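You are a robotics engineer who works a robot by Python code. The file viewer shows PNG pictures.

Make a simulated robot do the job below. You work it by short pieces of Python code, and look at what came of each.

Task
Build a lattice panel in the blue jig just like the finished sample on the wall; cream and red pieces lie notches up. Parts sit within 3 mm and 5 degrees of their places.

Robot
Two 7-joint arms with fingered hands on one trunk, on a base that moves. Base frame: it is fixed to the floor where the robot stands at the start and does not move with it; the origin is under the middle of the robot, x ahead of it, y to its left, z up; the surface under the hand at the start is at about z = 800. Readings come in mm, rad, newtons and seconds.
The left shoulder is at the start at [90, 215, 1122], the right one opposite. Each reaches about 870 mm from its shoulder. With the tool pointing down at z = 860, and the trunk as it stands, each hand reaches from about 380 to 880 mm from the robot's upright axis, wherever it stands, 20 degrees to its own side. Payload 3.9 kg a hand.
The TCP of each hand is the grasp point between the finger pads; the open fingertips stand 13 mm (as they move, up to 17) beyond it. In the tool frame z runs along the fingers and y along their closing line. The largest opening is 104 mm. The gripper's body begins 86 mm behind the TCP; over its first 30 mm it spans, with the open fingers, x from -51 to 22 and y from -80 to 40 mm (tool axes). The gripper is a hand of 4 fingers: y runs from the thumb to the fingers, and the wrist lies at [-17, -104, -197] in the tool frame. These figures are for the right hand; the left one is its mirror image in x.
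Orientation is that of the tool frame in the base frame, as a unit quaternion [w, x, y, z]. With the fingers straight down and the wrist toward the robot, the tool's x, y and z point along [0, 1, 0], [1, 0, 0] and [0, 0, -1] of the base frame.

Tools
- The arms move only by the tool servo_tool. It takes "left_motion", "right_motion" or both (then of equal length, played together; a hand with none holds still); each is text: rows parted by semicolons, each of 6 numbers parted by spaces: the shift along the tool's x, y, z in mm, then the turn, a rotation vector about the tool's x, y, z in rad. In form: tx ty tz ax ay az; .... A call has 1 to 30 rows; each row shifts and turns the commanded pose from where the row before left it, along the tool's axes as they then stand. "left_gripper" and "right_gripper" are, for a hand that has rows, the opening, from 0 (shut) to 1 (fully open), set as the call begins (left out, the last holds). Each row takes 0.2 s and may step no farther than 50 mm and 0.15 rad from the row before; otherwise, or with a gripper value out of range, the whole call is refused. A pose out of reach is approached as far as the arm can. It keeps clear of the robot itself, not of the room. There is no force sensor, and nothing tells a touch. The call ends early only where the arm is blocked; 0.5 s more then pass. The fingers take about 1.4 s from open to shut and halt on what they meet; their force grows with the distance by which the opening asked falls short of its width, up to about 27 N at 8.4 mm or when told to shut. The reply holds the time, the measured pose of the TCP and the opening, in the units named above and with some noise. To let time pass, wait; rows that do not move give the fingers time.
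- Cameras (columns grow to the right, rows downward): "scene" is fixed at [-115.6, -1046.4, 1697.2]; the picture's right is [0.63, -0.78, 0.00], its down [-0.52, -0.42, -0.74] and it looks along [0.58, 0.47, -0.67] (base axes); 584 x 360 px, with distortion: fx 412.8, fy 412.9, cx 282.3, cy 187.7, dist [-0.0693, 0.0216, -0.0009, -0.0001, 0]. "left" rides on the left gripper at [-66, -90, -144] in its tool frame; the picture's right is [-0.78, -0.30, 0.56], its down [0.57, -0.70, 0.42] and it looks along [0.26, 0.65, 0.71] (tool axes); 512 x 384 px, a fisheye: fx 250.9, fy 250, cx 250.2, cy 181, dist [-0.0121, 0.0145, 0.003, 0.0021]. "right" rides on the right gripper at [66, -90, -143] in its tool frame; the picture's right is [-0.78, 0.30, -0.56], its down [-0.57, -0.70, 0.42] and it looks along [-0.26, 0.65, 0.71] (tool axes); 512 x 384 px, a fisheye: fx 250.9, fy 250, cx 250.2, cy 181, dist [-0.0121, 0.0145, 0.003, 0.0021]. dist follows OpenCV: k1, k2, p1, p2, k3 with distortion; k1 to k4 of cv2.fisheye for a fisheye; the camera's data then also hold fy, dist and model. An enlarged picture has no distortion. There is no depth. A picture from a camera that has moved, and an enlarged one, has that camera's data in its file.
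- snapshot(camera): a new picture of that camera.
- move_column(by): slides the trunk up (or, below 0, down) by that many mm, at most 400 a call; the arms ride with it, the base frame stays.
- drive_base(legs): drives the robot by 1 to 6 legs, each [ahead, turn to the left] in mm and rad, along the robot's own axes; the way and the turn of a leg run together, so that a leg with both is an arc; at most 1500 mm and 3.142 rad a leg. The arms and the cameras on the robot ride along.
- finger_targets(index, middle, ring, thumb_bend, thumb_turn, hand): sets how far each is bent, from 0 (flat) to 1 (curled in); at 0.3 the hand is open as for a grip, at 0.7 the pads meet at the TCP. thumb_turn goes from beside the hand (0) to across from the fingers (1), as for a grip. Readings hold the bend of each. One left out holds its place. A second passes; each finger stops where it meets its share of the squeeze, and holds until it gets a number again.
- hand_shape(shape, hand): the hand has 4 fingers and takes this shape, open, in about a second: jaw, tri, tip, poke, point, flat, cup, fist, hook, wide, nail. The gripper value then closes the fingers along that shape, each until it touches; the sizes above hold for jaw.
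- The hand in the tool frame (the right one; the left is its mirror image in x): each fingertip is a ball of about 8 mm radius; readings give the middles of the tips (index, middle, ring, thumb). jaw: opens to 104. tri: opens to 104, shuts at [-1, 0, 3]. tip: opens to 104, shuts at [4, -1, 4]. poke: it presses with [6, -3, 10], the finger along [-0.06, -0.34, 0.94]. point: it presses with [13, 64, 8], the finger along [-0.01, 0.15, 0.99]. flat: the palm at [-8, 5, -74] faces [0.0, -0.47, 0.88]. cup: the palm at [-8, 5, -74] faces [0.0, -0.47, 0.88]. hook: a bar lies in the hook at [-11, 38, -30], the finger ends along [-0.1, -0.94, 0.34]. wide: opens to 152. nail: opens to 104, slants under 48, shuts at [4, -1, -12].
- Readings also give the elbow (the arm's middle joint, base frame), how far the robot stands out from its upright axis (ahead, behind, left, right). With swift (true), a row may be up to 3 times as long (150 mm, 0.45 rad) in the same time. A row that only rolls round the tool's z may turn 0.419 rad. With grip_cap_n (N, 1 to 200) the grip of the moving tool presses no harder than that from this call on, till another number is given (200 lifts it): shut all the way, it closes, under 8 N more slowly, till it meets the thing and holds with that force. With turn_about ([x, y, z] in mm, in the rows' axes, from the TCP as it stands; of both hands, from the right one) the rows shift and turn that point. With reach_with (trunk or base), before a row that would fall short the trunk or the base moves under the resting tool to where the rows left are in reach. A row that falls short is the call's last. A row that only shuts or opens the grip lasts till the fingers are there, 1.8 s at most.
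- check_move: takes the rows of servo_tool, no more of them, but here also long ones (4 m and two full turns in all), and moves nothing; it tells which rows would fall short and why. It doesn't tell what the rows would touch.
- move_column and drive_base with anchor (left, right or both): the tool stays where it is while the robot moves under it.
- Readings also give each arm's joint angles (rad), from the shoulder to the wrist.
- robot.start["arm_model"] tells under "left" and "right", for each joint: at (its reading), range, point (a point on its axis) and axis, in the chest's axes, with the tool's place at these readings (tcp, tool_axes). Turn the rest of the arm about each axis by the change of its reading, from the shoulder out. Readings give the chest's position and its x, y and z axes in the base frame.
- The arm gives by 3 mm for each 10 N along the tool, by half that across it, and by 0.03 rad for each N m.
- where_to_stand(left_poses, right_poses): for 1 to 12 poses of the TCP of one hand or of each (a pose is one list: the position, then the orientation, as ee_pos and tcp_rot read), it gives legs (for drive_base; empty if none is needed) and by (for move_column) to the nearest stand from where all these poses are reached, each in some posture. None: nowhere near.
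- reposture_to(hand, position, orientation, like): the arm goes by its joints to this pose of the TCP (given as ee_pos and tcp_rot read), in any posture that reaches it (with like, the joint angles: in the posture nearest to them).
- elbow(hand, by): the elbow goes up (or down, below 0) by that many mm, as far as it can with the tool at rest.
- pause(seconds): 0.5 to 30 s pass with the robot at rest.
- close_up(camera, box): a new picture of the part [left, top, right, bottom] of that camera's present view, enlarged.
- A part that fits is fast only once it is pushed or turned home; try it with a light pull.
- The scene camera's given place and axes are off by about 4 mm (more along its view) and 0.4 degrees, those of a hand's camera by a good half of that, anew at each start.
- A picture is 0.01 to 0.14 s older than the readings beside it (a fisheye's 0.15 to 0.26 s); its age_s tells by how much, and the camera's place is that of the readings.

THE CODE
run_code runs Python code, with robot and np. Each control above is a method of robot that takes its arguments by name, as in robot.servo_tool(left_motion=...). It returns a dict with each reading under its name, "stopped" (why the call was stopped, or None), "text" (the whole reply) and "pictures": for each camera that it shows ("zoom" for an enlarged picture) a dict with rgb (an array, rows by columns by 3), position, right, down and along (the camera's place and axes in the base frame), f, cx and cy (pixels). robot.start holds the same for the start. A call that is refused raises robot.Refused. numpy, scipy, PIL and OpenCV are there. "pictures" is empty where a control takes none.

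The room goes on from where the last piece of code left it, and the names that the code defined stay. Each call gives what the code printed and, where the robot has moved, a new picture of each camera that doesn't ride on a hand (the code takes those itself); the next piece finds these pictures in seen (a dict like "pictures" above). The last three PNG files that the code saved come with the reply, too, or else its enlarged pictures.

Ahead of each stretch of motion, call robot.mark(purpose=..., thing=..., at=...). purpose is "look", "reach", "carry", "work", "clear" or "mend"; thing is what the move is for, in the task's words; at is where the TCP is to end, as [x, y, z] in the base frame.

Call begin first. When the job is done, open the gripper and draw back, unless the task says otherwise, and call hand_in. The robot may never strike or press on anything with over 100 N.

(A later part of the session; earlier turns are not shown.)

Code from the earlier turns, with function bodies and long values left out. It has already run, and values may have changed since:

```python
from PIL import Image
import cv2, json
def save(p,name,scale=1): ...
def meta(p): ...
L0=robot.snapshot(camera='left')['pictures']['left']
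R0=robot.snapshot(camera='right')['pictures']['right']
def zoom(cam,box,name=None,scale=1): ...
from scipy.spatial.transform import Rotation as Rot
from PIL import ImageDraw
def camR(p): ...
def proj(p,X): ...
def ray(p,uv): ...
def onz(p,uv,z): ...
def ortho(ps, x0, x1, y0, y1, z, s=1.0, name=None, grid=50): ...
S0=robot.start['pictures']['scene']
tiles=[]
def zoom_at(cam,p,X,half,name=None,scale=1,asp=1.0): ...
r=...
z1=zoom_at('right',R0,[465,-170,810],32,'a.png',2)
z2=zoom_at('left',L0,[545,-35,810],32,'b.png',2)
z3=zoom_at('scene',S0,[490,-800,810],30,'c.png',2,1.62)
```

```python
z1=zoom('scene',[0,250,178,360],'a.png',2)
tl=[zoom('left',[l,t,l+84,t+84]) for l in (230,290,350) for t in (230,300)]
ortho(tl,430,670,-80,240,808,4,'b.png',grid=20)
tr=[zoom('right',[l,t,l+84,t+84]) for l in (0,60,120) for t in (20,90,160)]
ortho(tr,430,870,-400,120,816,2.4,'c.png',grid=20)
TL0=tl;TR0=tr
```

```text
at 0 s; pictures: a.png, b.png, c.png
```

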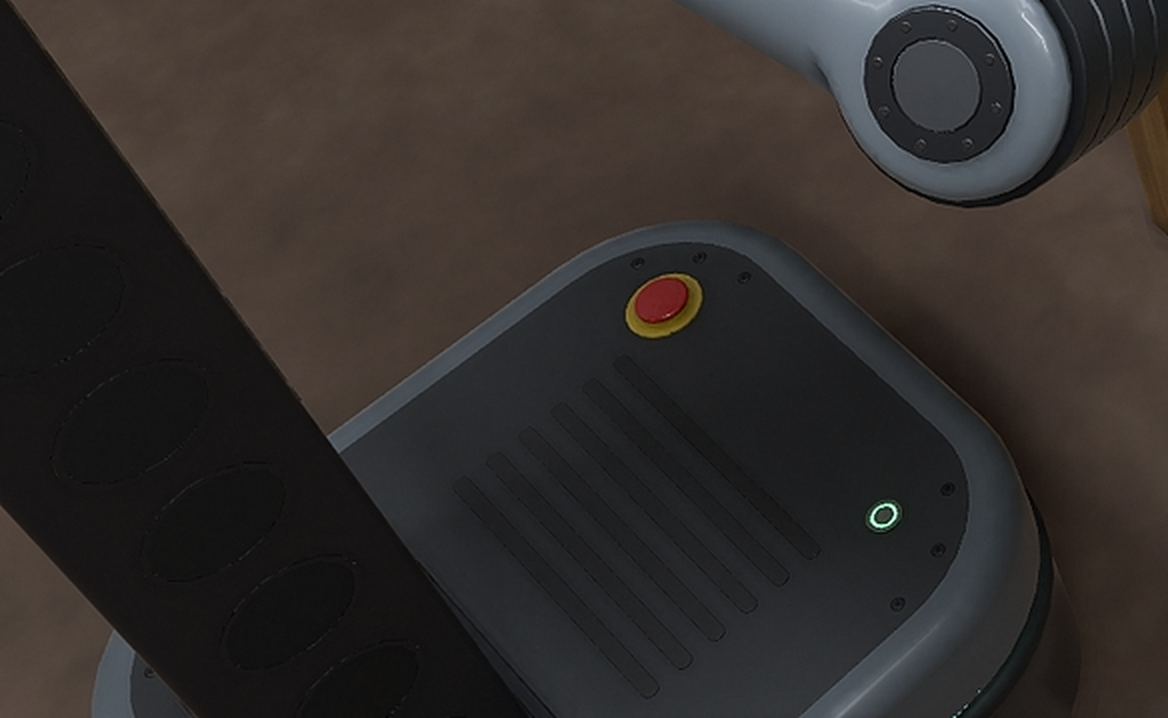

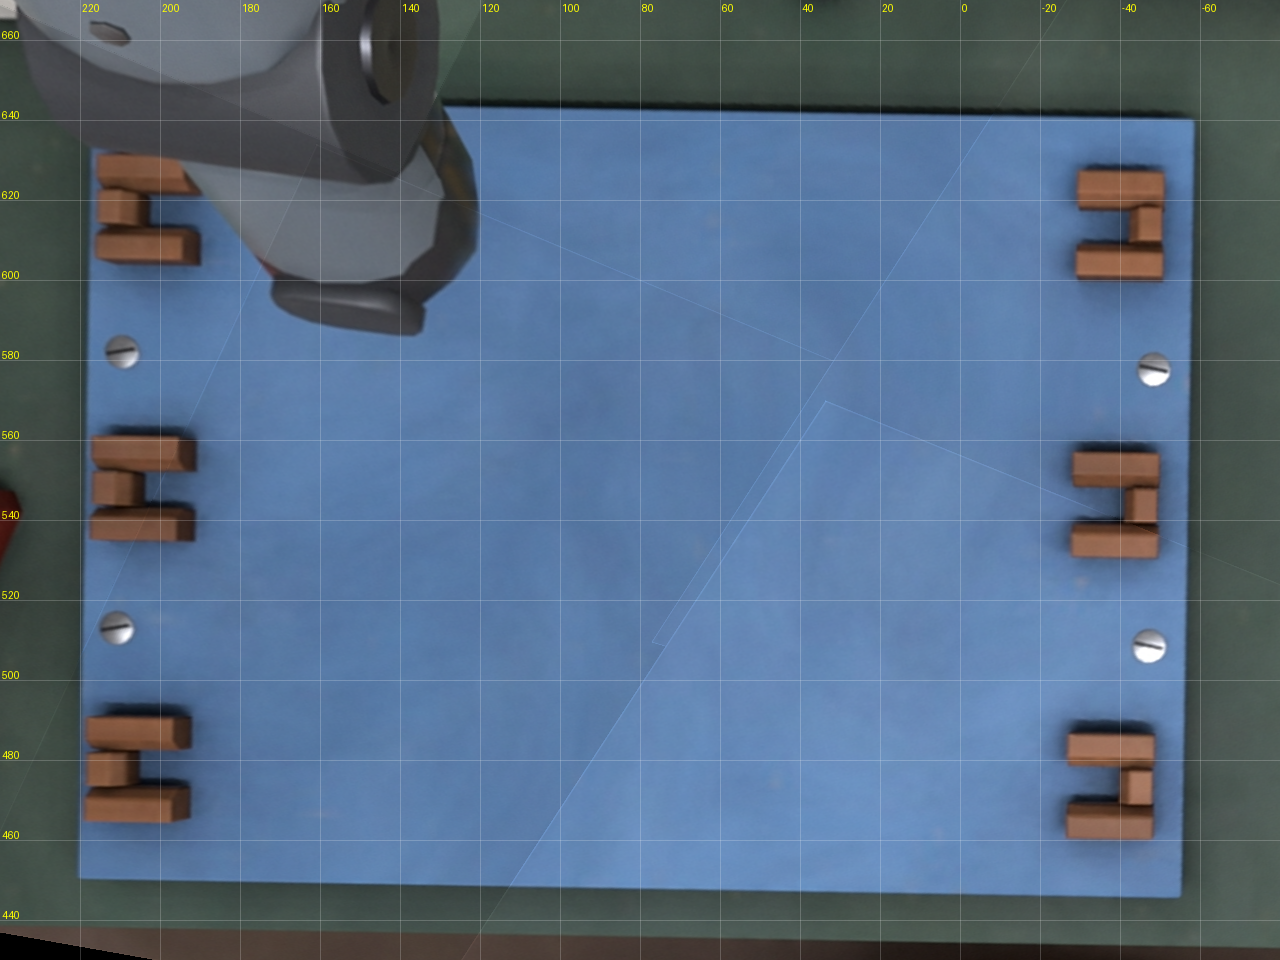

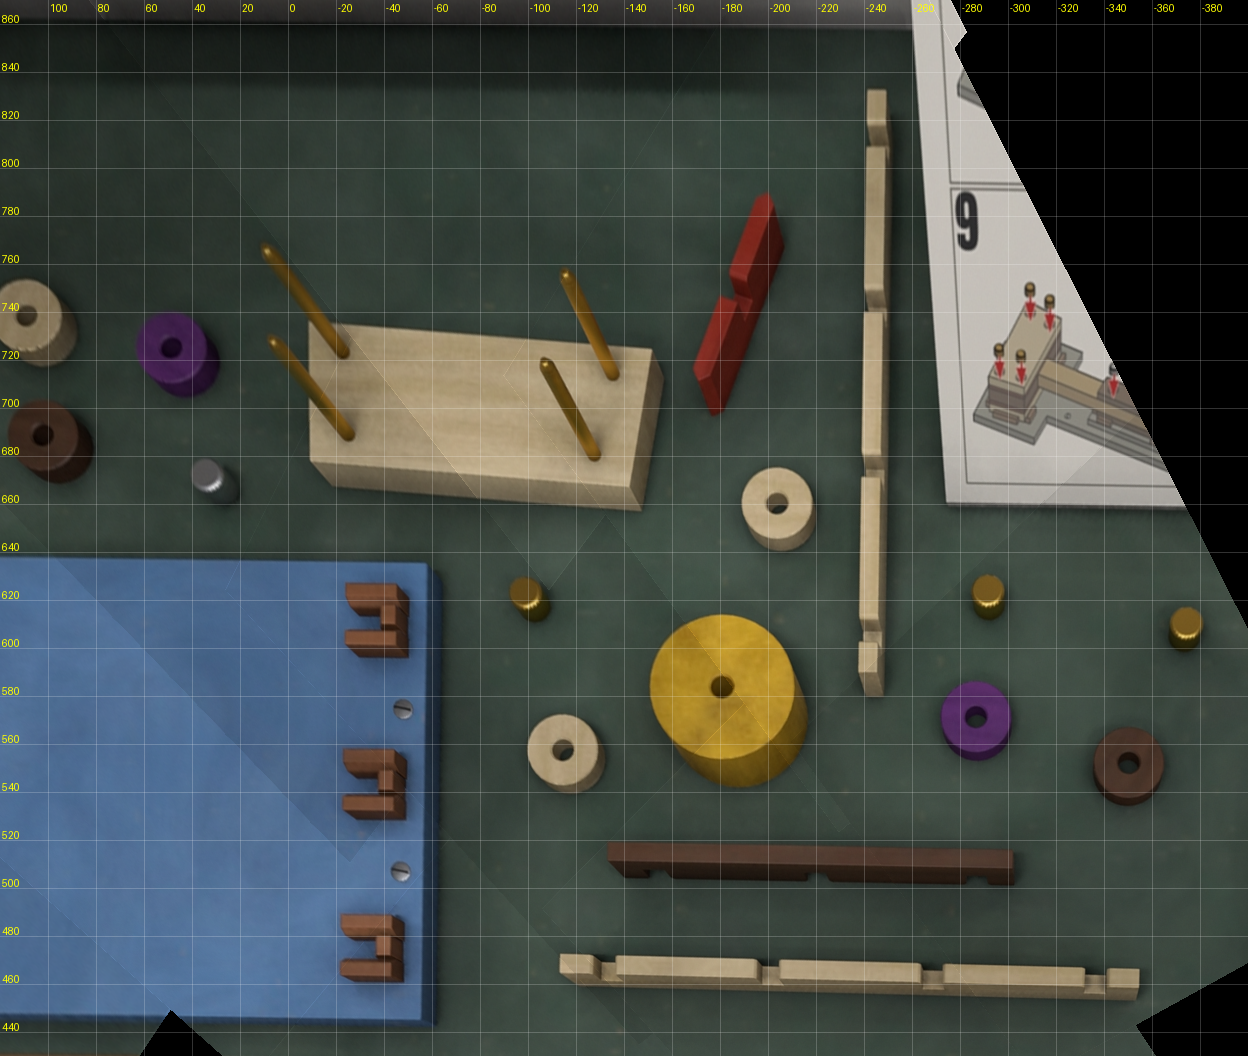

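```python
lib=r'''
from scipy.spatial import ConvexHull
from scipy.ndimage import map_coordinates, gaussian_filter
def Tm(p,R=None):
    T=np.eye(4);T[:3,3]=p
    if R is not None:T[:3,:3]=R
    return T
def Rz(a): return Rot.from_rotvec([0,0,a]).as_matrix()
def Tz(x,y,z,a): return Tm([x,y,z],Rz(a))
def T6(v): return Tm(v[:3],Rot.from_rotvec(v[3:6]).as_matrix())
def v6(T): return np.r_[T[:3,3],Rot.from_matrix(T[:3,:3]).as_rotvec()]
def ap(T,X): return np.asarray(X,float)@T[:3,:3].T+T[:3,3]
inv=np.linalg.inv
def bar_model(L,W,H,notches,Nw,Nd,c,up,pointed=False,cz=None):
    # local: x along, y across, z up from the bottom. returns edges(n,2,3), solids(list of vertex arrays)
    cz=c if cz is None else cz
    e=L/2-(W/2 if pointed else 0);h=W/2
    top=[(-e,H)]
    for n in notches:
        top+=[(n-Nw/2-c,H),(n-Nw/2,H-cz),(n-Nw/2,H-Nd),(n+Nw/2,H-Nd),(n+Nw/2,H-cz),(n+Nw/2+c,H)]
    top+=[(e,H)]
    prof=[(-e,0)]+top+[(e,0)]
    E=[]
    for s in(-h,h):
        for a,b in zip(prof,prof[1:]+prof[:1]): E.append([[a[0],s,a[1]],[b[0],s,b[1]]])
    for i,a in enumerate(prof):
        if abs(abs(a[0])-e)<1e-9 and pointed:
            tip=[np.sign(a[0])*L/2,0,a[1]]
            E.append([[a[0],-h,a[1]],tip]);E.append([[a[0],h,a[1]],tip])
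        else: E.append([[a[0],-h,a[1]],[a[0],h,a[1]]])
    if pointed:
        for s in(-1,1):E.append([[s*L/2,0,0],[s*L/2,0,H]])
    def ex(pts): return [[u,s,w] for u,w in pts for s in(-h,h)]
    S=[ex([(-e,0),(e,0),(e,H-Nd),(-e,H-Nd)])+([[s*L/2,0,w] for s in(-1,1) for w in(0,H-Nd)] if pointed else [])]
    b=[None]+list(notches)+[None]
    for n0,n1 in zip(b,b[1:]):
        pts=[(-e,0),(-e,H)] if n0 is None else [(n0+Nw/2,0),(n0+Nw/2,H-cz),(n0+Nw/2+c,H)]
        pts+=[(e,0),(e,H)] if n1 is None else [(n1-Nw/2,0),(n1-Nw/2,H-cz),(n1-Nw/2-c,H)]
        v=ex(pts)
        if pointed and n0 is None:v+=[[-L/2,0,0],[-L/2,0,H]]
        if pointed and n1 is None:v+=[[L/2,0,0],[L/2,0,H]]
        S.append(v)
    E=np.array(E,float);S=[np.array(s,float) for s in S]
    if not up:
        E[...,2]=H-E[...,2]
        for s in S:s[:,2]=H-s[:,2]
    return E,S
def hulls(S):
    return [np.unique(np.round(ConvexHull(s).equations,6),axis=0) for s in S]
def occluded(o,P,HS,eps=0.06):
    d=o-P;occ=np.zeros(len(P),bool)
    for H in HS:
        a=P@H[:,:3].T+H[:,3]+eps;b=d@H[:,:3].T
        with np.errstate(divide='ignore',invalid='ignore'):t=-a/b
        t0=np.max(np.where(b<0,t,0),1).clip(0);t1=np.min(np.where(b>0,t,1),1)
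        bad=np.any((b==0)&(a>0),1)
        occ|=(t0<t1)&~bad
    return occ
def camT(p): return Tm(p['position'],camR(p).T)
def pin(p,Xc): return np.stack([p['f']*Xc[...,0]/Xc[...,2]+p['cx'],p['f']*Xc[...,1]/Xc[...,2]+p['cy']],-1)
def samples(E,step=1.5,margin=0.7):
    I=[];F=[]
    for i,(a,b) in enumerate(E):
        l=np.linalg.norm(b-a)
        if l<2*margin+0.8:continue
        n=max(1,int((l-2*margin)/step)+1)
        f=(margin+(l-2*margin)*(np.arange(n)+.5)/n)/l
        I+=[i]*n;F+=list(f)
    return np.array(I),np.array(F)
def pts_of(E,I,F): return E[I,0]*(1-F[:,None])+E[I,1]*F[:,None]
def fimg(p):
    if '_f' not in p: p['_f']=gaussian_filter(np.asarray(p['rgb'],np.float32),(0.6,0.6,0))
    return p['_f']
def match(p,Tc,E,HS,rad,step=1.5,mask=None,gmin=1.2):
    # Tc: camera pose in the frame of E. returns idx,frac,point,normal,weight
    I,F=samples(E,step);P=pts_of(E,I,F);Ti=inv(Tc)
    Pc=ap(Ti,P);ok=Pc[:,2]>15
    uv=pin(p,np.where(ok[:,None],Pc,1));h,w=p['rgb'].shape[:2];m=rad+3
    ok&=(uv[:,0]>m)&(uv[:,0]<w-m)&(uv[:,1]>m)&(uv[:,1]<h-m)
    I,F,P,uv=I[ok],F[ok],P[ok],uv[ok]
    if len(I)==0:return None
    ok=~occluded(Tc[:3,3],P,HS)
    if mask is not None: ok&=mask(p,P,uv)
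    I,F,P,uv=I[ok],F[ok],P[ok],uv[ok]
    if len(I)==0:return None
    D=E[I,1]-E[I,0];D/=np.linalg.norm(D,axis=1)[:,None]
    t=pin(p,ap(Ti,P+0.1*D))-uv;tl=np.linalg.norm(t,axis=1);t/=tl[:,None]+1e-9;n=np.c_[-t[:,1],t[:,0]]
    s=np.arange(-rad-1.5,rad+1.51,0.5);im=fimg(p)
    G=uv[:,None,None,:]+s[None,:,None,None]*n[:,None,None,:]+np.array([-1.5,0,1.5])[None,None,:,None]*t[:,None,None,:]
    V=cv2.remap(im,G[...,0].reshape(len(I),-1).astype(np.float32),G[...,1].reshape(len(I),-1).astype(np.float32),cv2.INTER_CUBIC,borderMode=cv2.BORDER_REPLICATE).reshape(len(I),len(s),3,3).mean(2)
    g=np.linalg.norm(V[:,2:]-V[:,:-2],axis=2);ss=s[1:-1]
    pk=(g[:,1:-1]>=g[:,:-2])&(g[:,1:-1]>=g[:,2:])
    sc=np.sqrt(g[:,1:-1])*pk*np.exp(-0.5*(ss[1:-1]/(0.6*rad))**2)
    k=sc.argmax(1)+1;r=np.arange(len(I));a,b,c=g[r,k-1],g[r,k],g[r,k+1]
    off=ss[k]+0.5*np.clip(0.5*(a-c)/(a-2*b+c-1e-9),-1,1)
    wt=np.clip((b-gmin)/12,0,1)*(sc.max(1)>0)
    # drop samples with a parallel model edge very close by
    dd=uv[:,None]-uv[None];dn=np.abs((dd*n[:,None]).sum(2));dt=np.abs((dd*t[:,None]).sum(2))
    near=(dn<3.0)&(dt<np.maximum(3,tl[:,None]*10*step*0.6))&(np.abs(t@t.T)>0.9)&(I[:,None]!=I[None])&(dn>0.2)
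    wt=wt*np.where(near.any(1),0.15,1)
    ok=wt>0
    return I[ok],F[ok],(uv+off[:,None]*n)[ok],n[ok],wt[ok]
def fit(views,fun,x0,sig,rads=(8,5,3,2),step=1.5,mask=None,verbose=False,mean=None):
    # fun(x)-> E(world), S(world), list of camera poses (one per view)
    x=np.array(x0,float);m0=x.copy() if mean is None else np.array(mean,float);sig=np.array(sig,float)
    for rad in rads:
        E,S,C=fun(x);HS=hulls(S)
        M=[match(p,c,E,HS,rad,step,mask) for p,c in zip(views,C)]
        fs=max(0.35,rad/5)
        def raw(x):
            E,S,C=fun(x)
            return np.concatenate([((pin(p,ap(inv(c),pts_of(E,m[0],m[1])))-m[2])*m[3]).sum(1) for p,c,m in zip(views,C,M) if m is not None])
        W=np.concatenate([m[4] for m in M if m is not None])
        for it in range(6):
            r=raw(x);w=W/(1+(r/fs)**2)
            J=np.stack([(raw(x+np.eye(len(x))[i]*min(sig[i],1)*1e-3)-r)/(min(sig[i],1)*1e-3) for i in range(len(x))],1)
            A=(J*w[:,None]).T@J+np.diag(1/sig**2);b=(J*w[:,None]).T@r+(x-m0)/sig**2
            x=x-np.linalg.solve(A,b)
    r=raw(x)
    return dict(x=x,sd=np.sqrt(np.diag(inv(A))),n=len(r),inl=float((W*(np.abs(r)<0.8)).sum()/W.sum()),med=float(np.median(np.abs(r))),A=A,M=M)
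def overlay(p,Tc,E,S,name=None,scale=2,col=(0,255,255),im=None):
    if im is None: im=Image.fromarray(np.asarray(p['rgb']).astype(np.uint8)).resize((p['rgb'].shape[1]*scale,p['rgb'].shape[0]*scale),Image.LANCZOS)
    d=ImageDraw.Draw(im);I,F=samples(E,0.7,0.0);P=pts_of(E,I,F);P=P[~occluded(Tc[:3,3],P,hulls(S))]
    Pc=ap(inv(Tc),P);Pc=Pc[Pc[:,2]>10]
    for u,v in (pin(p,Pc)+.5)*scale-.5: d.point((round(u),round(v)),fill=col)
    if name:im.save(name)
    return im
def place(m,T): return ap(T,m[0]),[ap(T,s) for s in m[1]]
def join(ms): return np.concatenate([m[0] for m in ms]),sum([list(m[1]) for m in ms],[])
'''
open('lib1.py','w').write(lib);exec(lib)
np.set_printoptions(precision=3,suppress=True,linewidth=170)
vs=[zoom_at('right',R0,[465,y,810],27) for y in(-150,-230,-315)]
def f(x):
    P=x[8]
    m=place(bar_model(x[3],x[4],x[5],[-1.5*P,-.5*P,.5*P,1.5*P],x[6],x[7],x[9],True),Tz(x[0],x[1],800,x[2]))
    return m[0],m[1],[camT(p) for p in vs]
o=fit(vs,f,[467,-233.5,np.pi/2-0.022,242,8,16,9,8,68.5,1],[5,5,.05,5,1,3,1,2,2,.5],rads=(10,8,5,3,2,2))
print(o['x'],o['sd'],o['n'],o['inl'],o['med'])
E,S,C=f(o['x']);overlay(vs[0],C[0],E,S,'a.png');overlay(vs[2],C[2],E,S,'b.png');
```

```text
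[ 465.012 -234.305    1.545  240.61     7.873   17.294    9.156    9.138   68.246    0.605] [0.021 0.035 0.    0.12  0.024 0.074 0.077 0.1   0.043 0.251] 950 0.9619256304573542 0.05003369655739524
at 0 s; pictures: a.png, b.png
```

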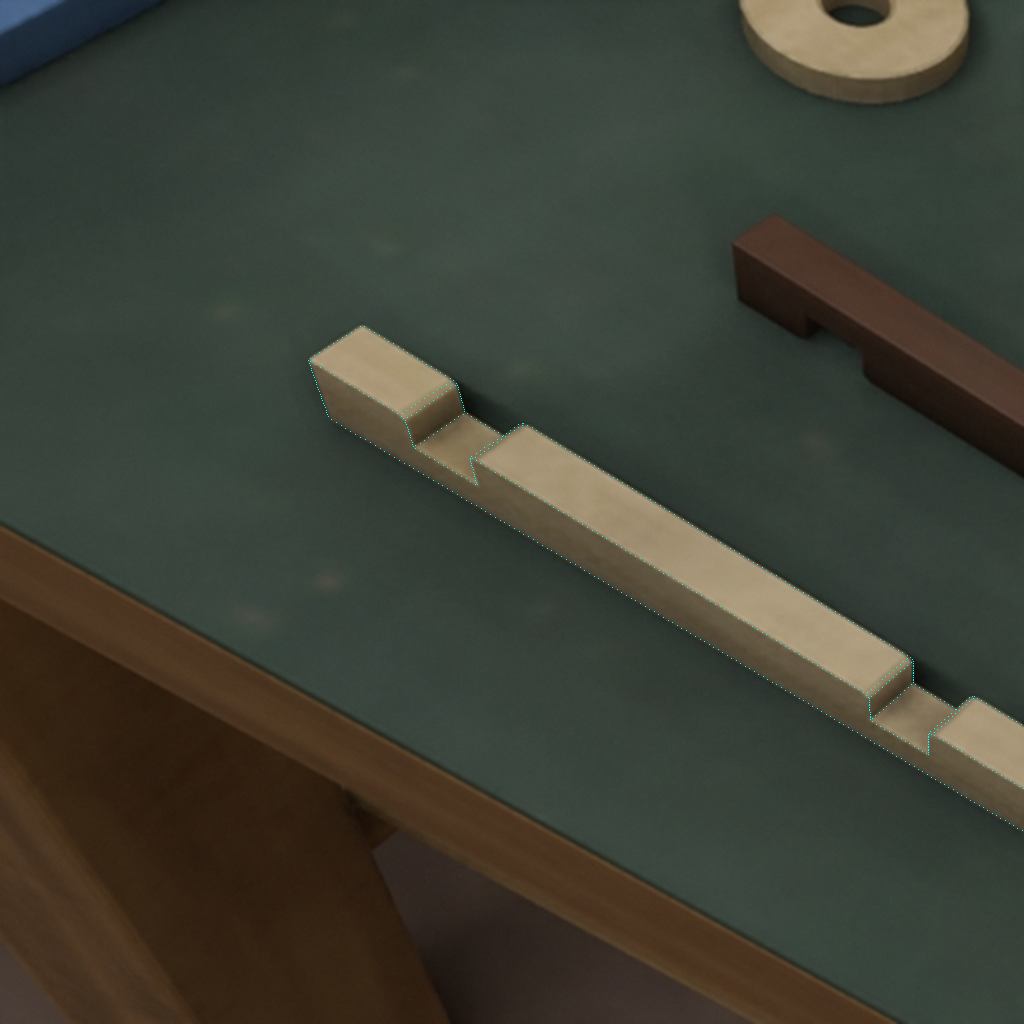

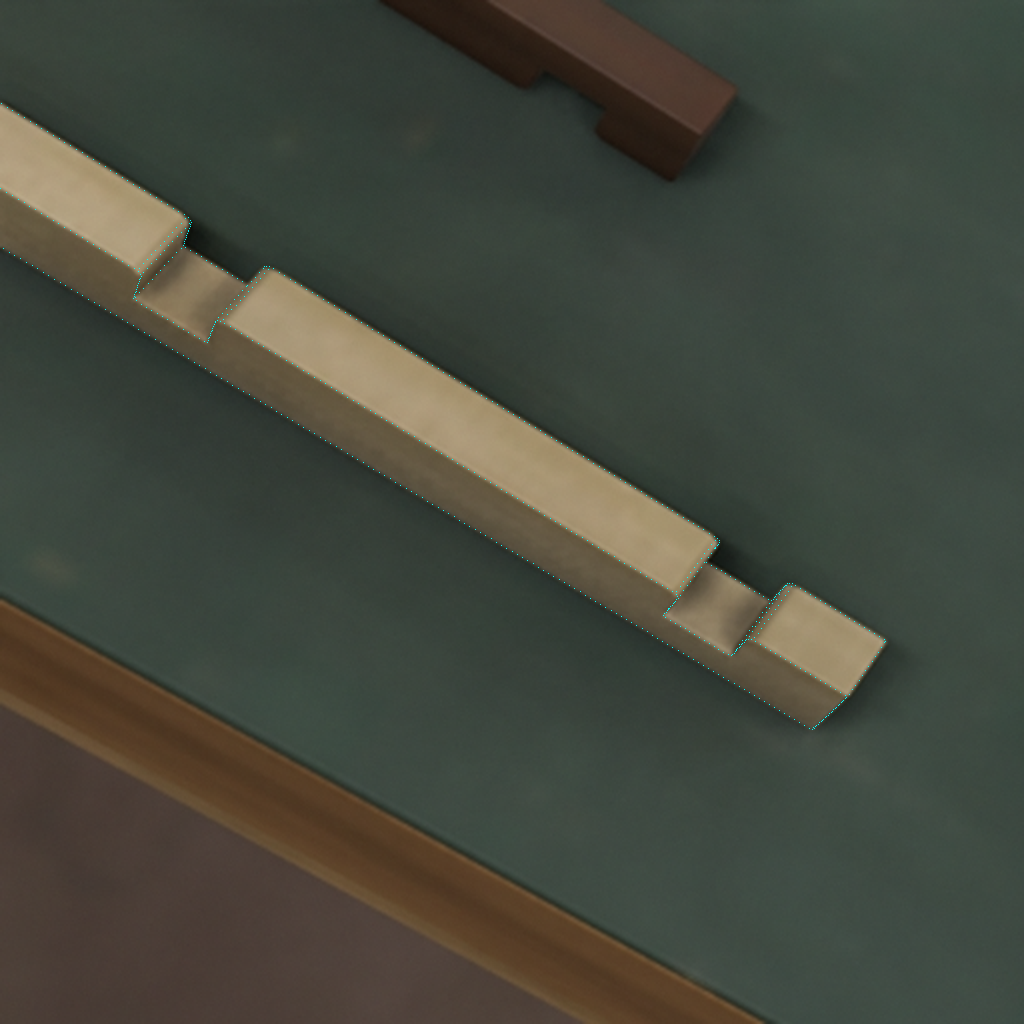

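```python
z1=zoom_at('right',R0,[545,-38,810],14,'a.png',2)
z2=zoom_at('left',L0,[478,205,810],14,'b.png',2)
z3=zoom_at('scene',S0,[745,-782,800],16,'c.png',2,1.62)
print(z1['f'],z2['f'],z3['f'])
```

```text
1910.0 1910.0 4557.8
at 0 s; pictures: a.png, b.png, c.png
```

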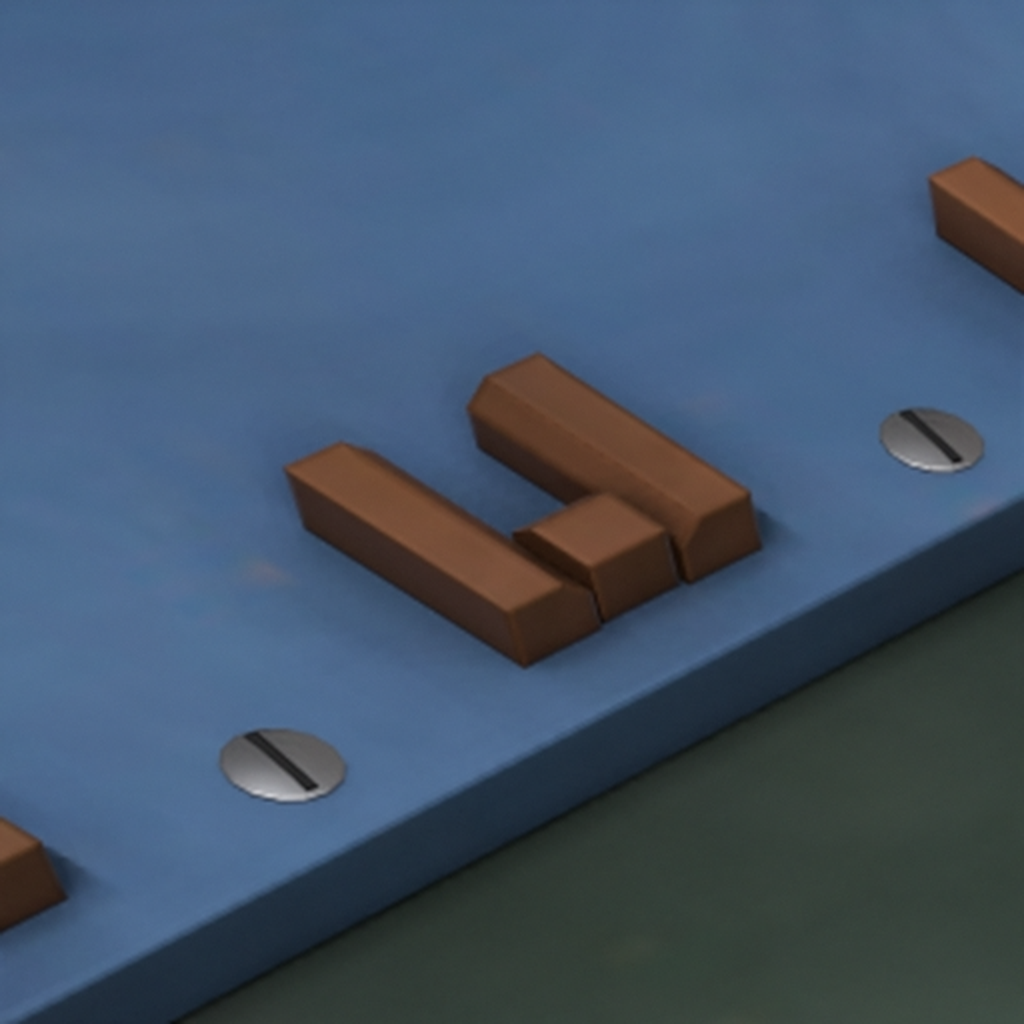

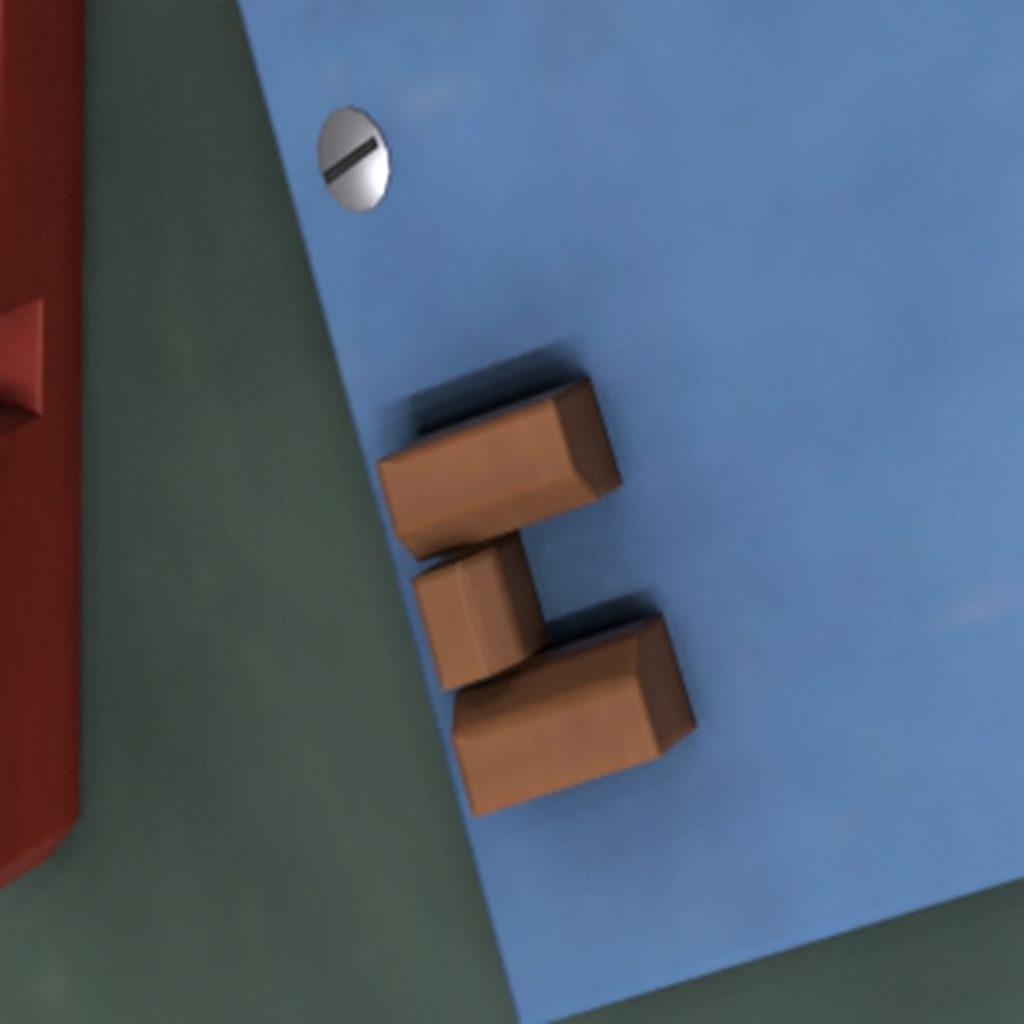

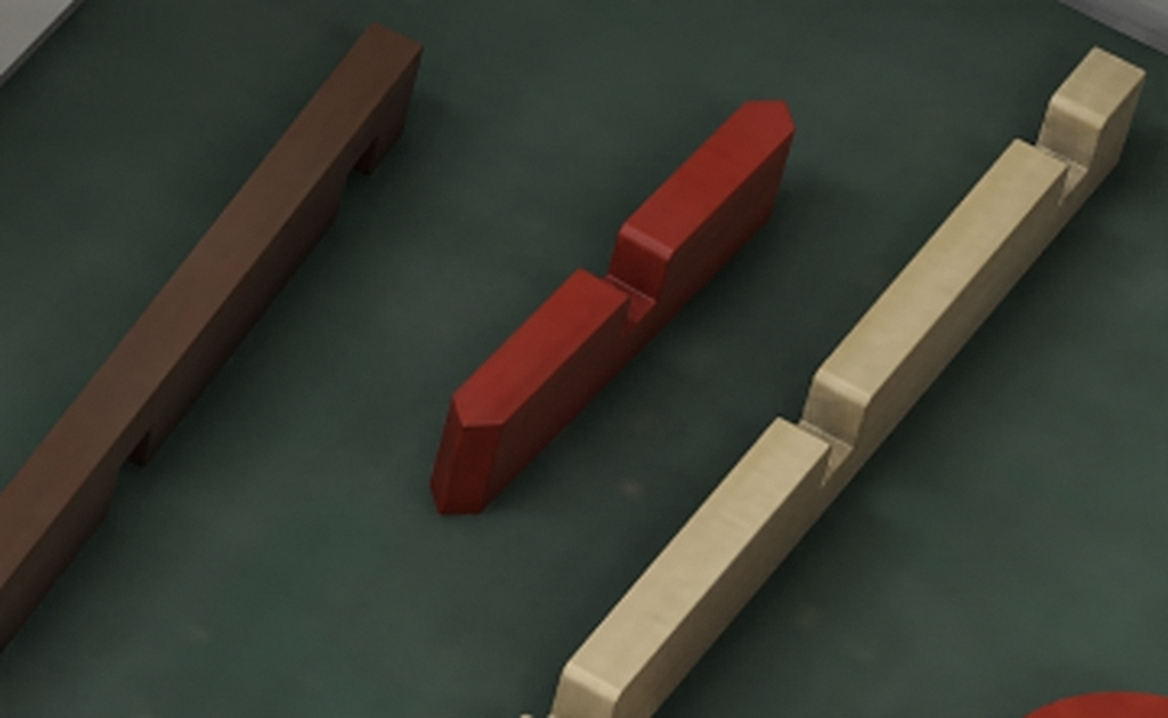

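```python
lib=r'''
def prism(prof,a,b,axis):
    # prof: (u,z) convex polygon, extruded from a to b; axis 'y': u=x ; axis 'x': u=y
    def P(u,z,t): return [u,t,z] if axis=='y' else [t,u,z]
    E=[];V=[]
    for p,q in zip(prof,prof[1:]+prof[:1]):
        for t in(a,b):E.append([P(*p,t),P(*q,t)]);V.append(P(*p,t))
        E.append([P(*p,a),P(*p,b)])
    return np.array(E,float),[np.array(V,float)]
def jig_model(P,LX,LY,T,G,bw,bh,cw,ch,ya,yb,ye,We):
    ms=[prism([(-LX/2,-T),(-LX/2,0),(LX/2,0),(LX/2,-T)],-LY/2,LY/2,'y')]
    for i in(-1,0,1):
        for s in(-1,1):
            for t in(-1,1):
                u=lambda d:i*P+t*(G/2+d)
                ms.append(prism([(u(0),0),(u(0),bh-ch),(u(cw),bh),(u(bw),bh),(u(bw),0)],s*ya,s*yb,'y'))
            u=lambda d:s*(ye+d)
            ms.append(prism([(u(0),0),(u(0),bh-ch),(u(cw),bh),(u(bw),bh),(u(bw),0)],i*P-We/2,i*P+We/2,'x'))
    return join(ms)
'''
open('lib2.py','w').write(lib);exec(lib)
VL=[zoom_at('left',L0,X,28) for X in ([480,-35,805],[610,-35,805],[545,-35,805],[490,200,805],[560,200,805])]
VR=[zoom_at('right',R0,X,28) for X in ([480,-35,805],[600,-35,805],[545,200,805])]
def f(x):
    m=place(jig_model(*x[4:17]),Tz(*x[:4]))
    return m[0],m[1],[camT(p) for p in VV]
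J0=[70,195,278,8,9,8,8,2.5,3,110,132,124,8]
VV=VL
o=fit(VV,f,[545.5,82,806,-0.018]+J0,[5,5,.01,.03]+[2,5,5,2,1,1,2,1,1,3,3,3,1],rads=(10,8,5,3,2,2))
print(o['x'],o['sd'],o['n'],o['inl'],o['med']);xl=o['x']
E,S,C=f(o['x']);overlay(VV[0],C[0],E,S,'a.png');overlay(VV[3],C[3],E,S,'b.png');
VV=VR
o=fit(VV,f,[543,82,803,-0.018]+list(xl[4:]),[5,5,5,.03]+[.001,.1,.1,3,.1,.1,1,.5,.5,.1,.1,.1,.1],rads=(14,10,8,5,3,2,2))
print(o['x'],o['sd'],o['n'],o['inl'],o['med']);xr=o['x']
E,S,C=f(o['x']);overlay(VV[0],C[0],E,S,'c.png');
```

```text
[545.378  81.513 806.     -0.018  69.326 195.547 276.735   8.295   9.457   8.079   9.781   2.446   3.269 110.001 131.418 122.885   8.091] [0.01  0.022 0.01  0.    0.017 0.039 0.049 1.94  0.039 0.025 0.098 0.028 0.132 0.035 0.041 0.038 0.08 ] 2558 0.863464109479025 0.27801070615707313
[540.801  75.603 814.235  -0.014  69.326 195.486 276.775   0.393   9.419   7.958   4.124   3.215   3.448 110.004 131.428 122.943   8.084] [0.155 0.187 0.235 0.    0.001 0.094 0.095 0.313 0.088 0.071 0.149 0.087 0.312 0.091 0.079 0.087 0.099] 1887 0.6048769014011129 0.6854940139328543
at 0 s; pictures: a.png, b.png, c.png
```

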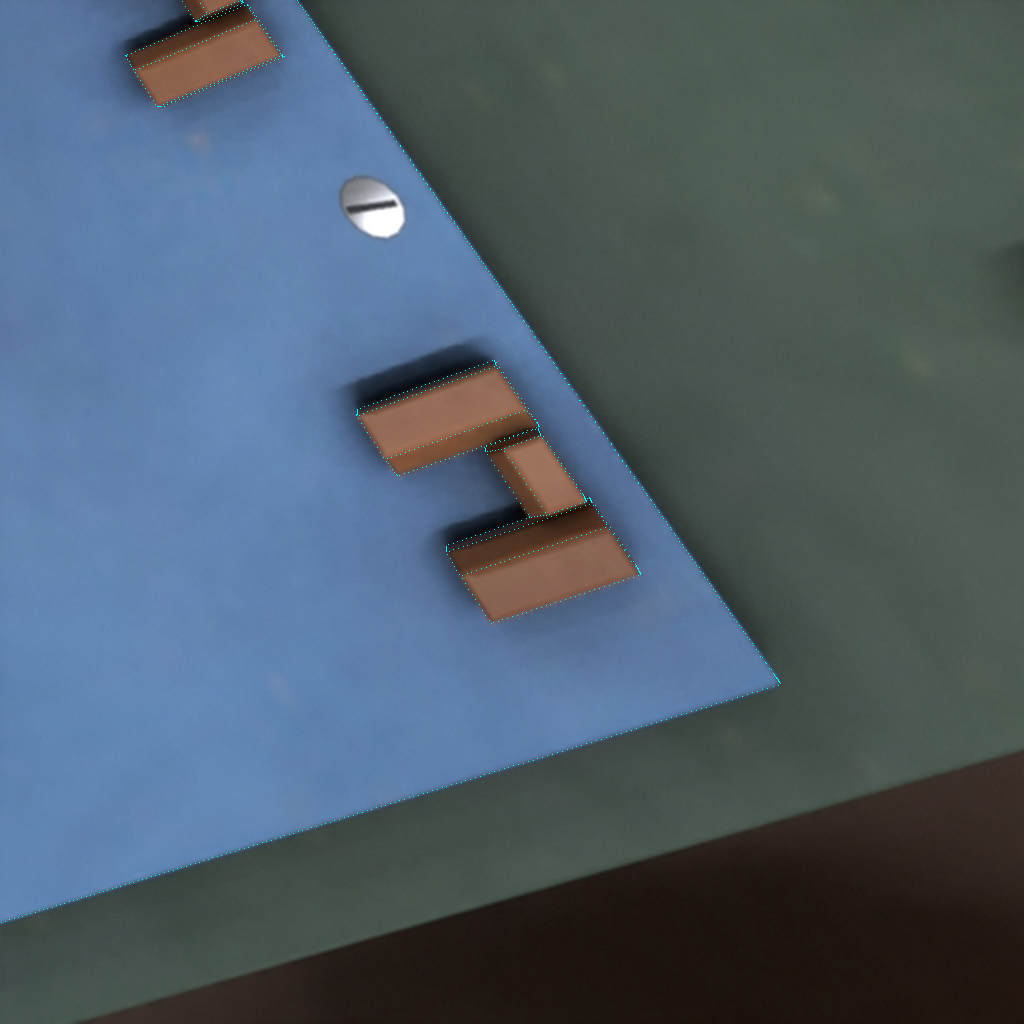

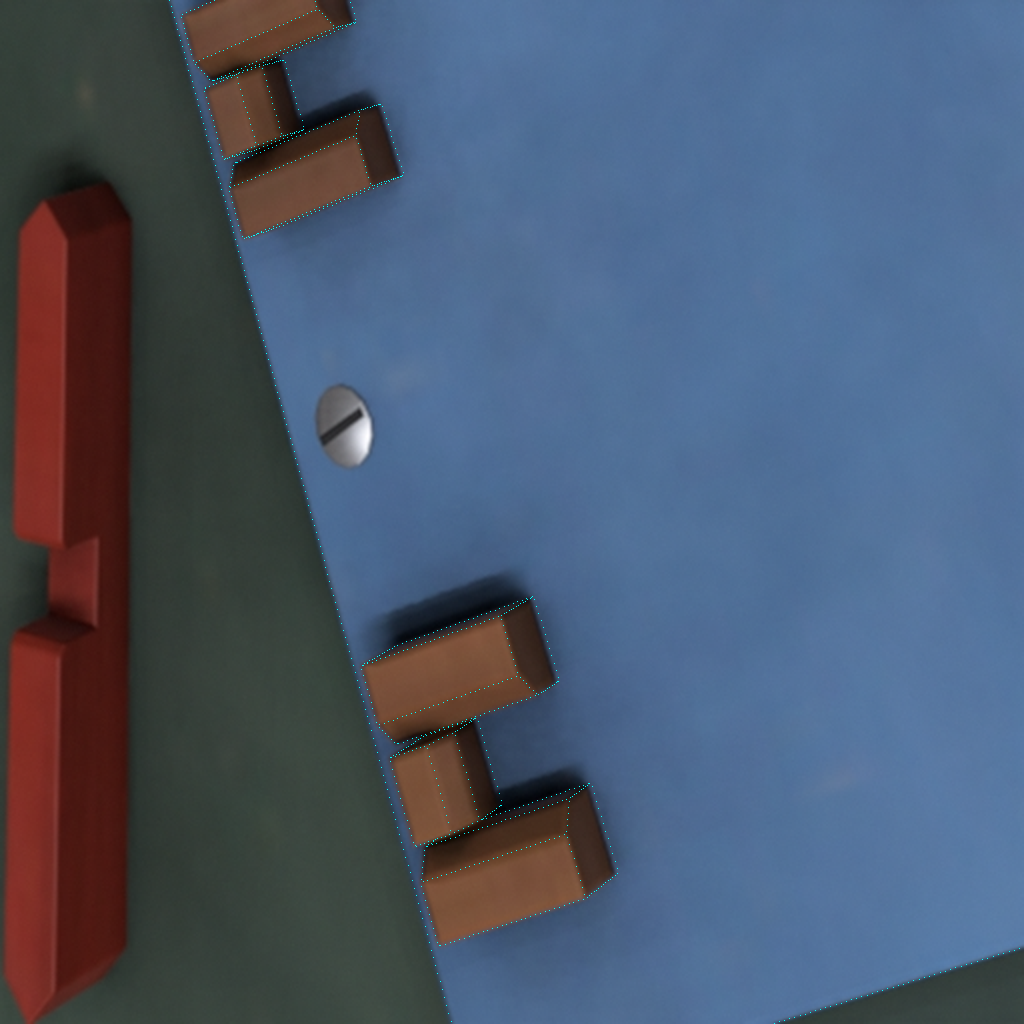

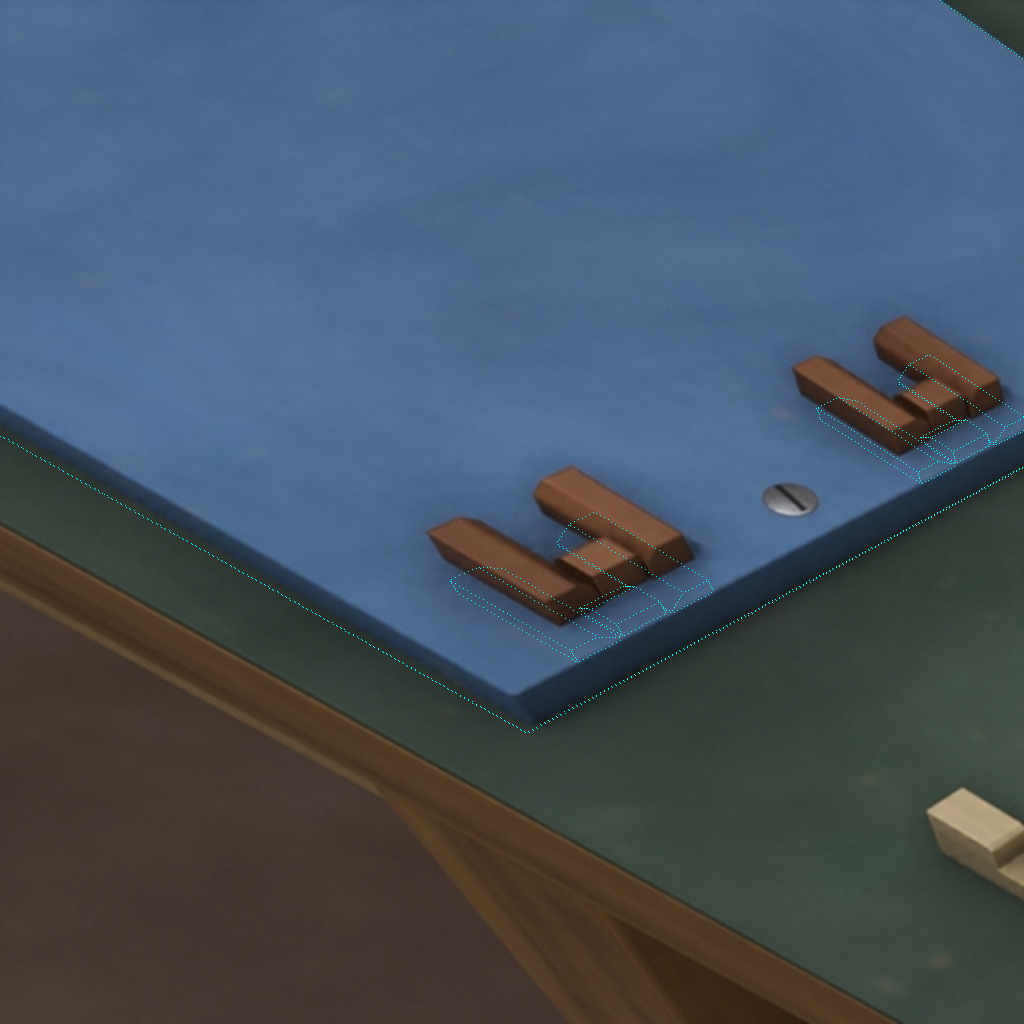

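```python
k=68/69.326
Jd=np.array(xl[4:])*k;Jd[3]=11
def f6(x):
    m=place(JM,Tz(*x[:4])@T6([0,0,0,x[4],x[5],0]))
    return m[0],m[1],[camT(p) for p in VV]
JM=jig_model(*Jd)
VV=VR
o=fit(VV,f6,[543,84,812.5,-0.018,0,0],[5,5,5,.03,.01,.01],rads=(10,8,5,3,2,2));print(o['x'],o['n'],o['inl'],o['med']);xr=o['x']
E,S,C=f6(o['x']);overlay(VV[0],C[0],E,S,'a.png')
VV=VL
o=fit(VV,f6,[544.9,78.8,815,-0.018,0,0],[5,5,5,.03,.01,.01],rads=(8,5,3,2,2));print(o['x'],o['n'],o['inl'],o['med']);xl6=o['x']
# scene camera: C1
VS=[zoom_at('scene',S0,[455,y,805],30,asp=1.62) for y in(-230,)]
def f(x):
    P=x[8]
    m=place(bar_model(x[3],x[4],x[5],[-1.5*P,-.5*P,.5*P,1.5*P],x[6],x[7],x[9],True),Tz(x[0],x[1],800,x[2]))
    return m[0],m[1],[camT(p) for p in VS]
o=fit(VS,f,[457,-231,np.pi/2-0.022,242,8,17.3,9.1,9,68.5,1],[5,5,.05,5,1,3,1,2,2,.5],rads=(12,10,8,5,3,2,2))
print(o['x'],o['n'],o['inl'],o['med'])
E,S,C=f(o['x']);overlay(VS[0],C[0],E,S,'b.png');
```

```text
[544.301  81.423 811.854  -0.015   0.001  -0.003] 2130 0.8632292357437413 0.2421498078291982
[544.859  78.797 815.026  -0.018  -0.001   0.001] 2548 0.8716870009258338 0.2800007457761558
[ 458.202 -235.593    1.541  239.15     7.719   17.271    8.942    9.26    66.741    0.812] 645 0.9247952537074756 0.04167423672770265
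at 0 s; pictures: a.png, b.png
```

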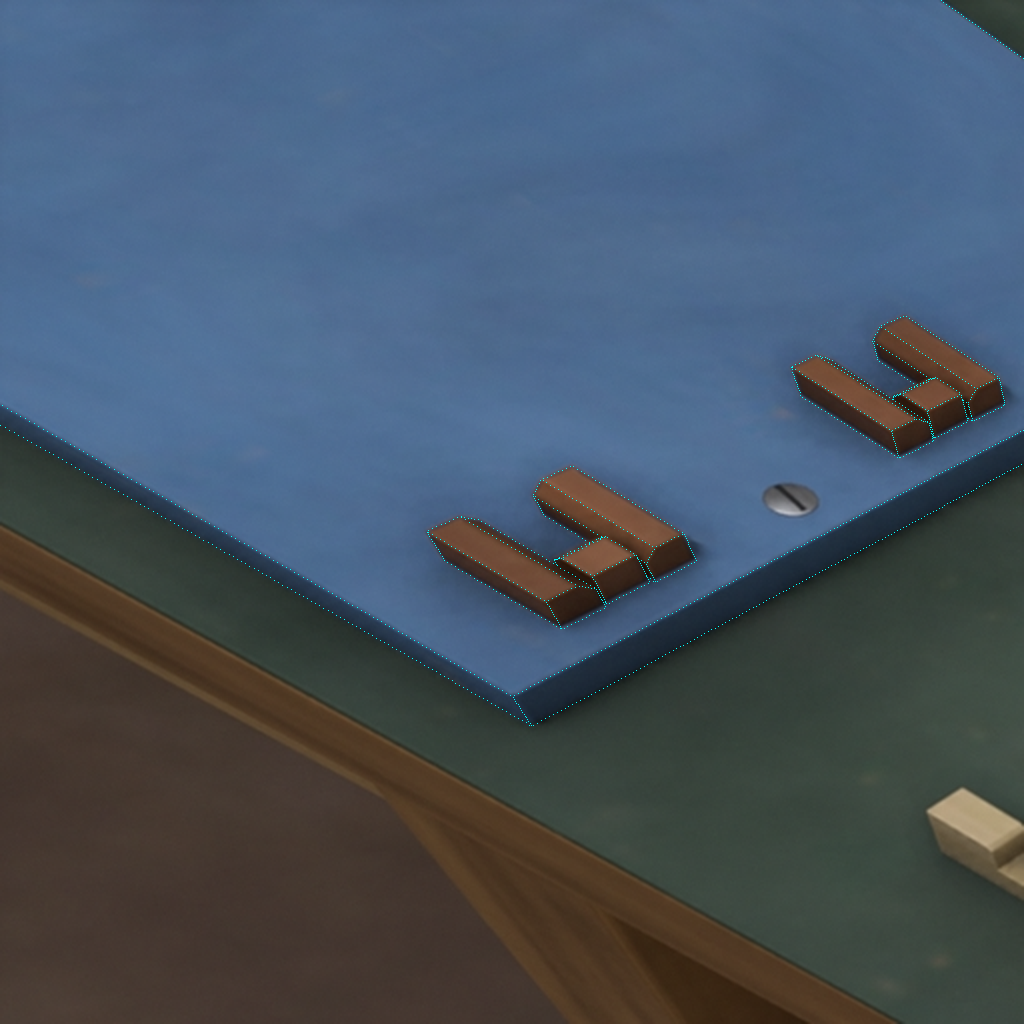

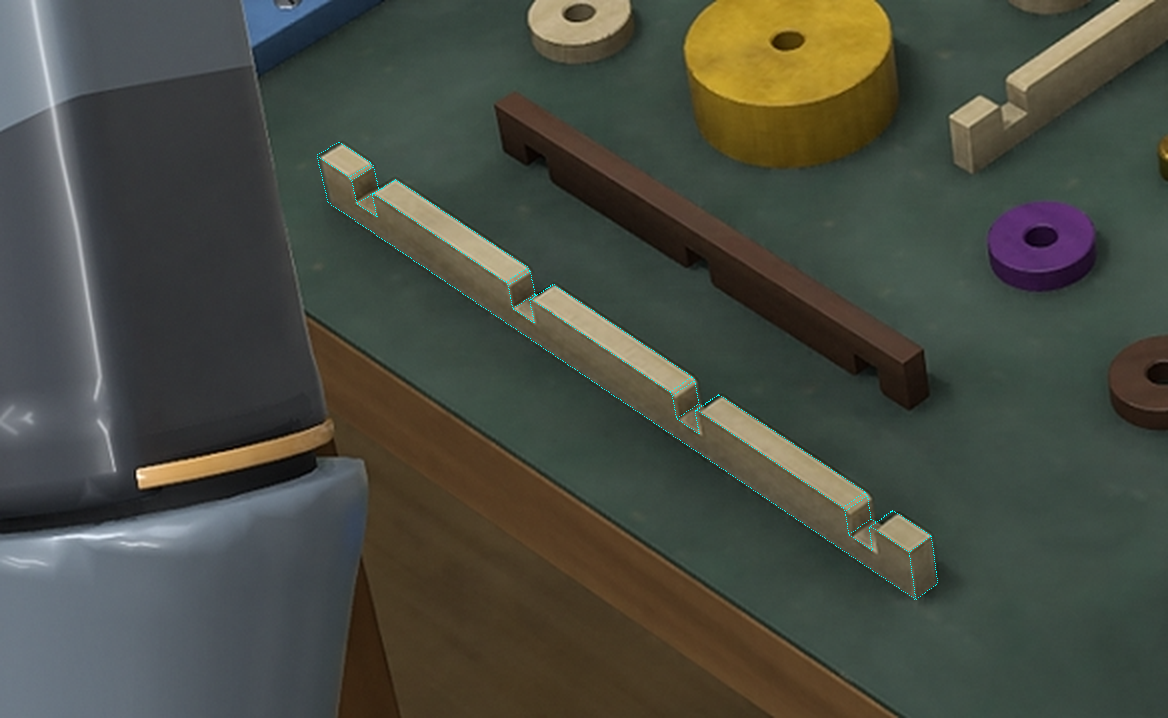

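```python
def fitbar(views,x,y,a,L,notches,up,pointed,H=17.3,z=800,rads=(10,8,5,3,2,2),name=None,iv=0):
    def f(v):
        m=place(bar_model(v[3],v[4],v[5],list(v[9:]),v[6],v[7],v[8],up,pointed),Tz(v[0],v[1],z,v[2]))
        return m[0],m[1],[camT(p) for p in views]
    o=fit(views,f,[x,y,a,L,7.85,H,9.1,9.1,1]+list(notches),[5,5,.1,5,1,3,1,2,.5]+[2]*len(notches),rads=rads,step=1.0)
    print(o['x'],o['n'],round(o['inl'],2),round(o['med'],2))
    if name:
        E,S,C=f(o['x']);overlay(views[iv],C[iv],E,S,name)
    return o
N4=[-102,-34,34,102];N3=[-68,0,68]
fitbar(vs,465,-234.3,1.545,240.6,N4,True,False,rads=(5,3,2,2))
fitbar(VS,458.2,-235.6,1.541,239.2,N4,True,False,rads=(4,3,2,2))
print('brown')
fitbar(vs,513,-218,1.545,168,N3,False,False,name='a.png')
fitbar(VS,507,-219.5,1.541,168,N3,False,False,rads=(6,4,3,2,2))
print('red/black')
v1=[zoom_at('scene',S0,[490,-800,810],30,asp=1.62)]
fitbar(v1,510,-825,0.13,83,[0],True,True)
fitbar(v1,487,-783,-0.1,83,[0],False,True,name='b.png')
v2=[zoom_at('right',R0,[748,-187,810],28)]
fitbar(v2,749,-186,-0.37,83,[0],True,True,name='c.png')
```

```text
[ 465.008 -234.431    1.545  240.436    7.873   17.3      9.239    9.164    0.954 -102.252  -33.881   34.297  102.42 ] 1360 0.97 0.05
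[ 458.176 -236.359    1.541  237.647    7.718   17.282    9.351    9.17     0.837 -101.029  -33.659   33.777  101.143] 942 0.98 0.04
brown
[ 513.001 -217.953    1.552  168.099    7.683   17.352    9.308    7.8      1.008  -68.193    0.043   68.112] 558 0.99 0.07
[ 505.4   -220.687    1.547  166.119    7.69    17.358    9.177    9.042    0.99   -67.407    0.006   67.44 ] 620 1.0 0.05
red/black
[ 512.194 -824.667    0.092   81.365    7.66    17.547    9.248    9.028    1.251    0.164] 358 0.98 0.08
[ 489.092 -782.228   -0.14    81.71     7.682   17.422    9.234    9.02     0.96    -0.048] 328 0.98 0.06
[ 748.987 -185.844   -0.356   83.243    7.915   17.55     9.718    9.185    1.253    0.082] 364 0.99 0.1
at 0 s; pictures: a.png, b.png, c.png
```

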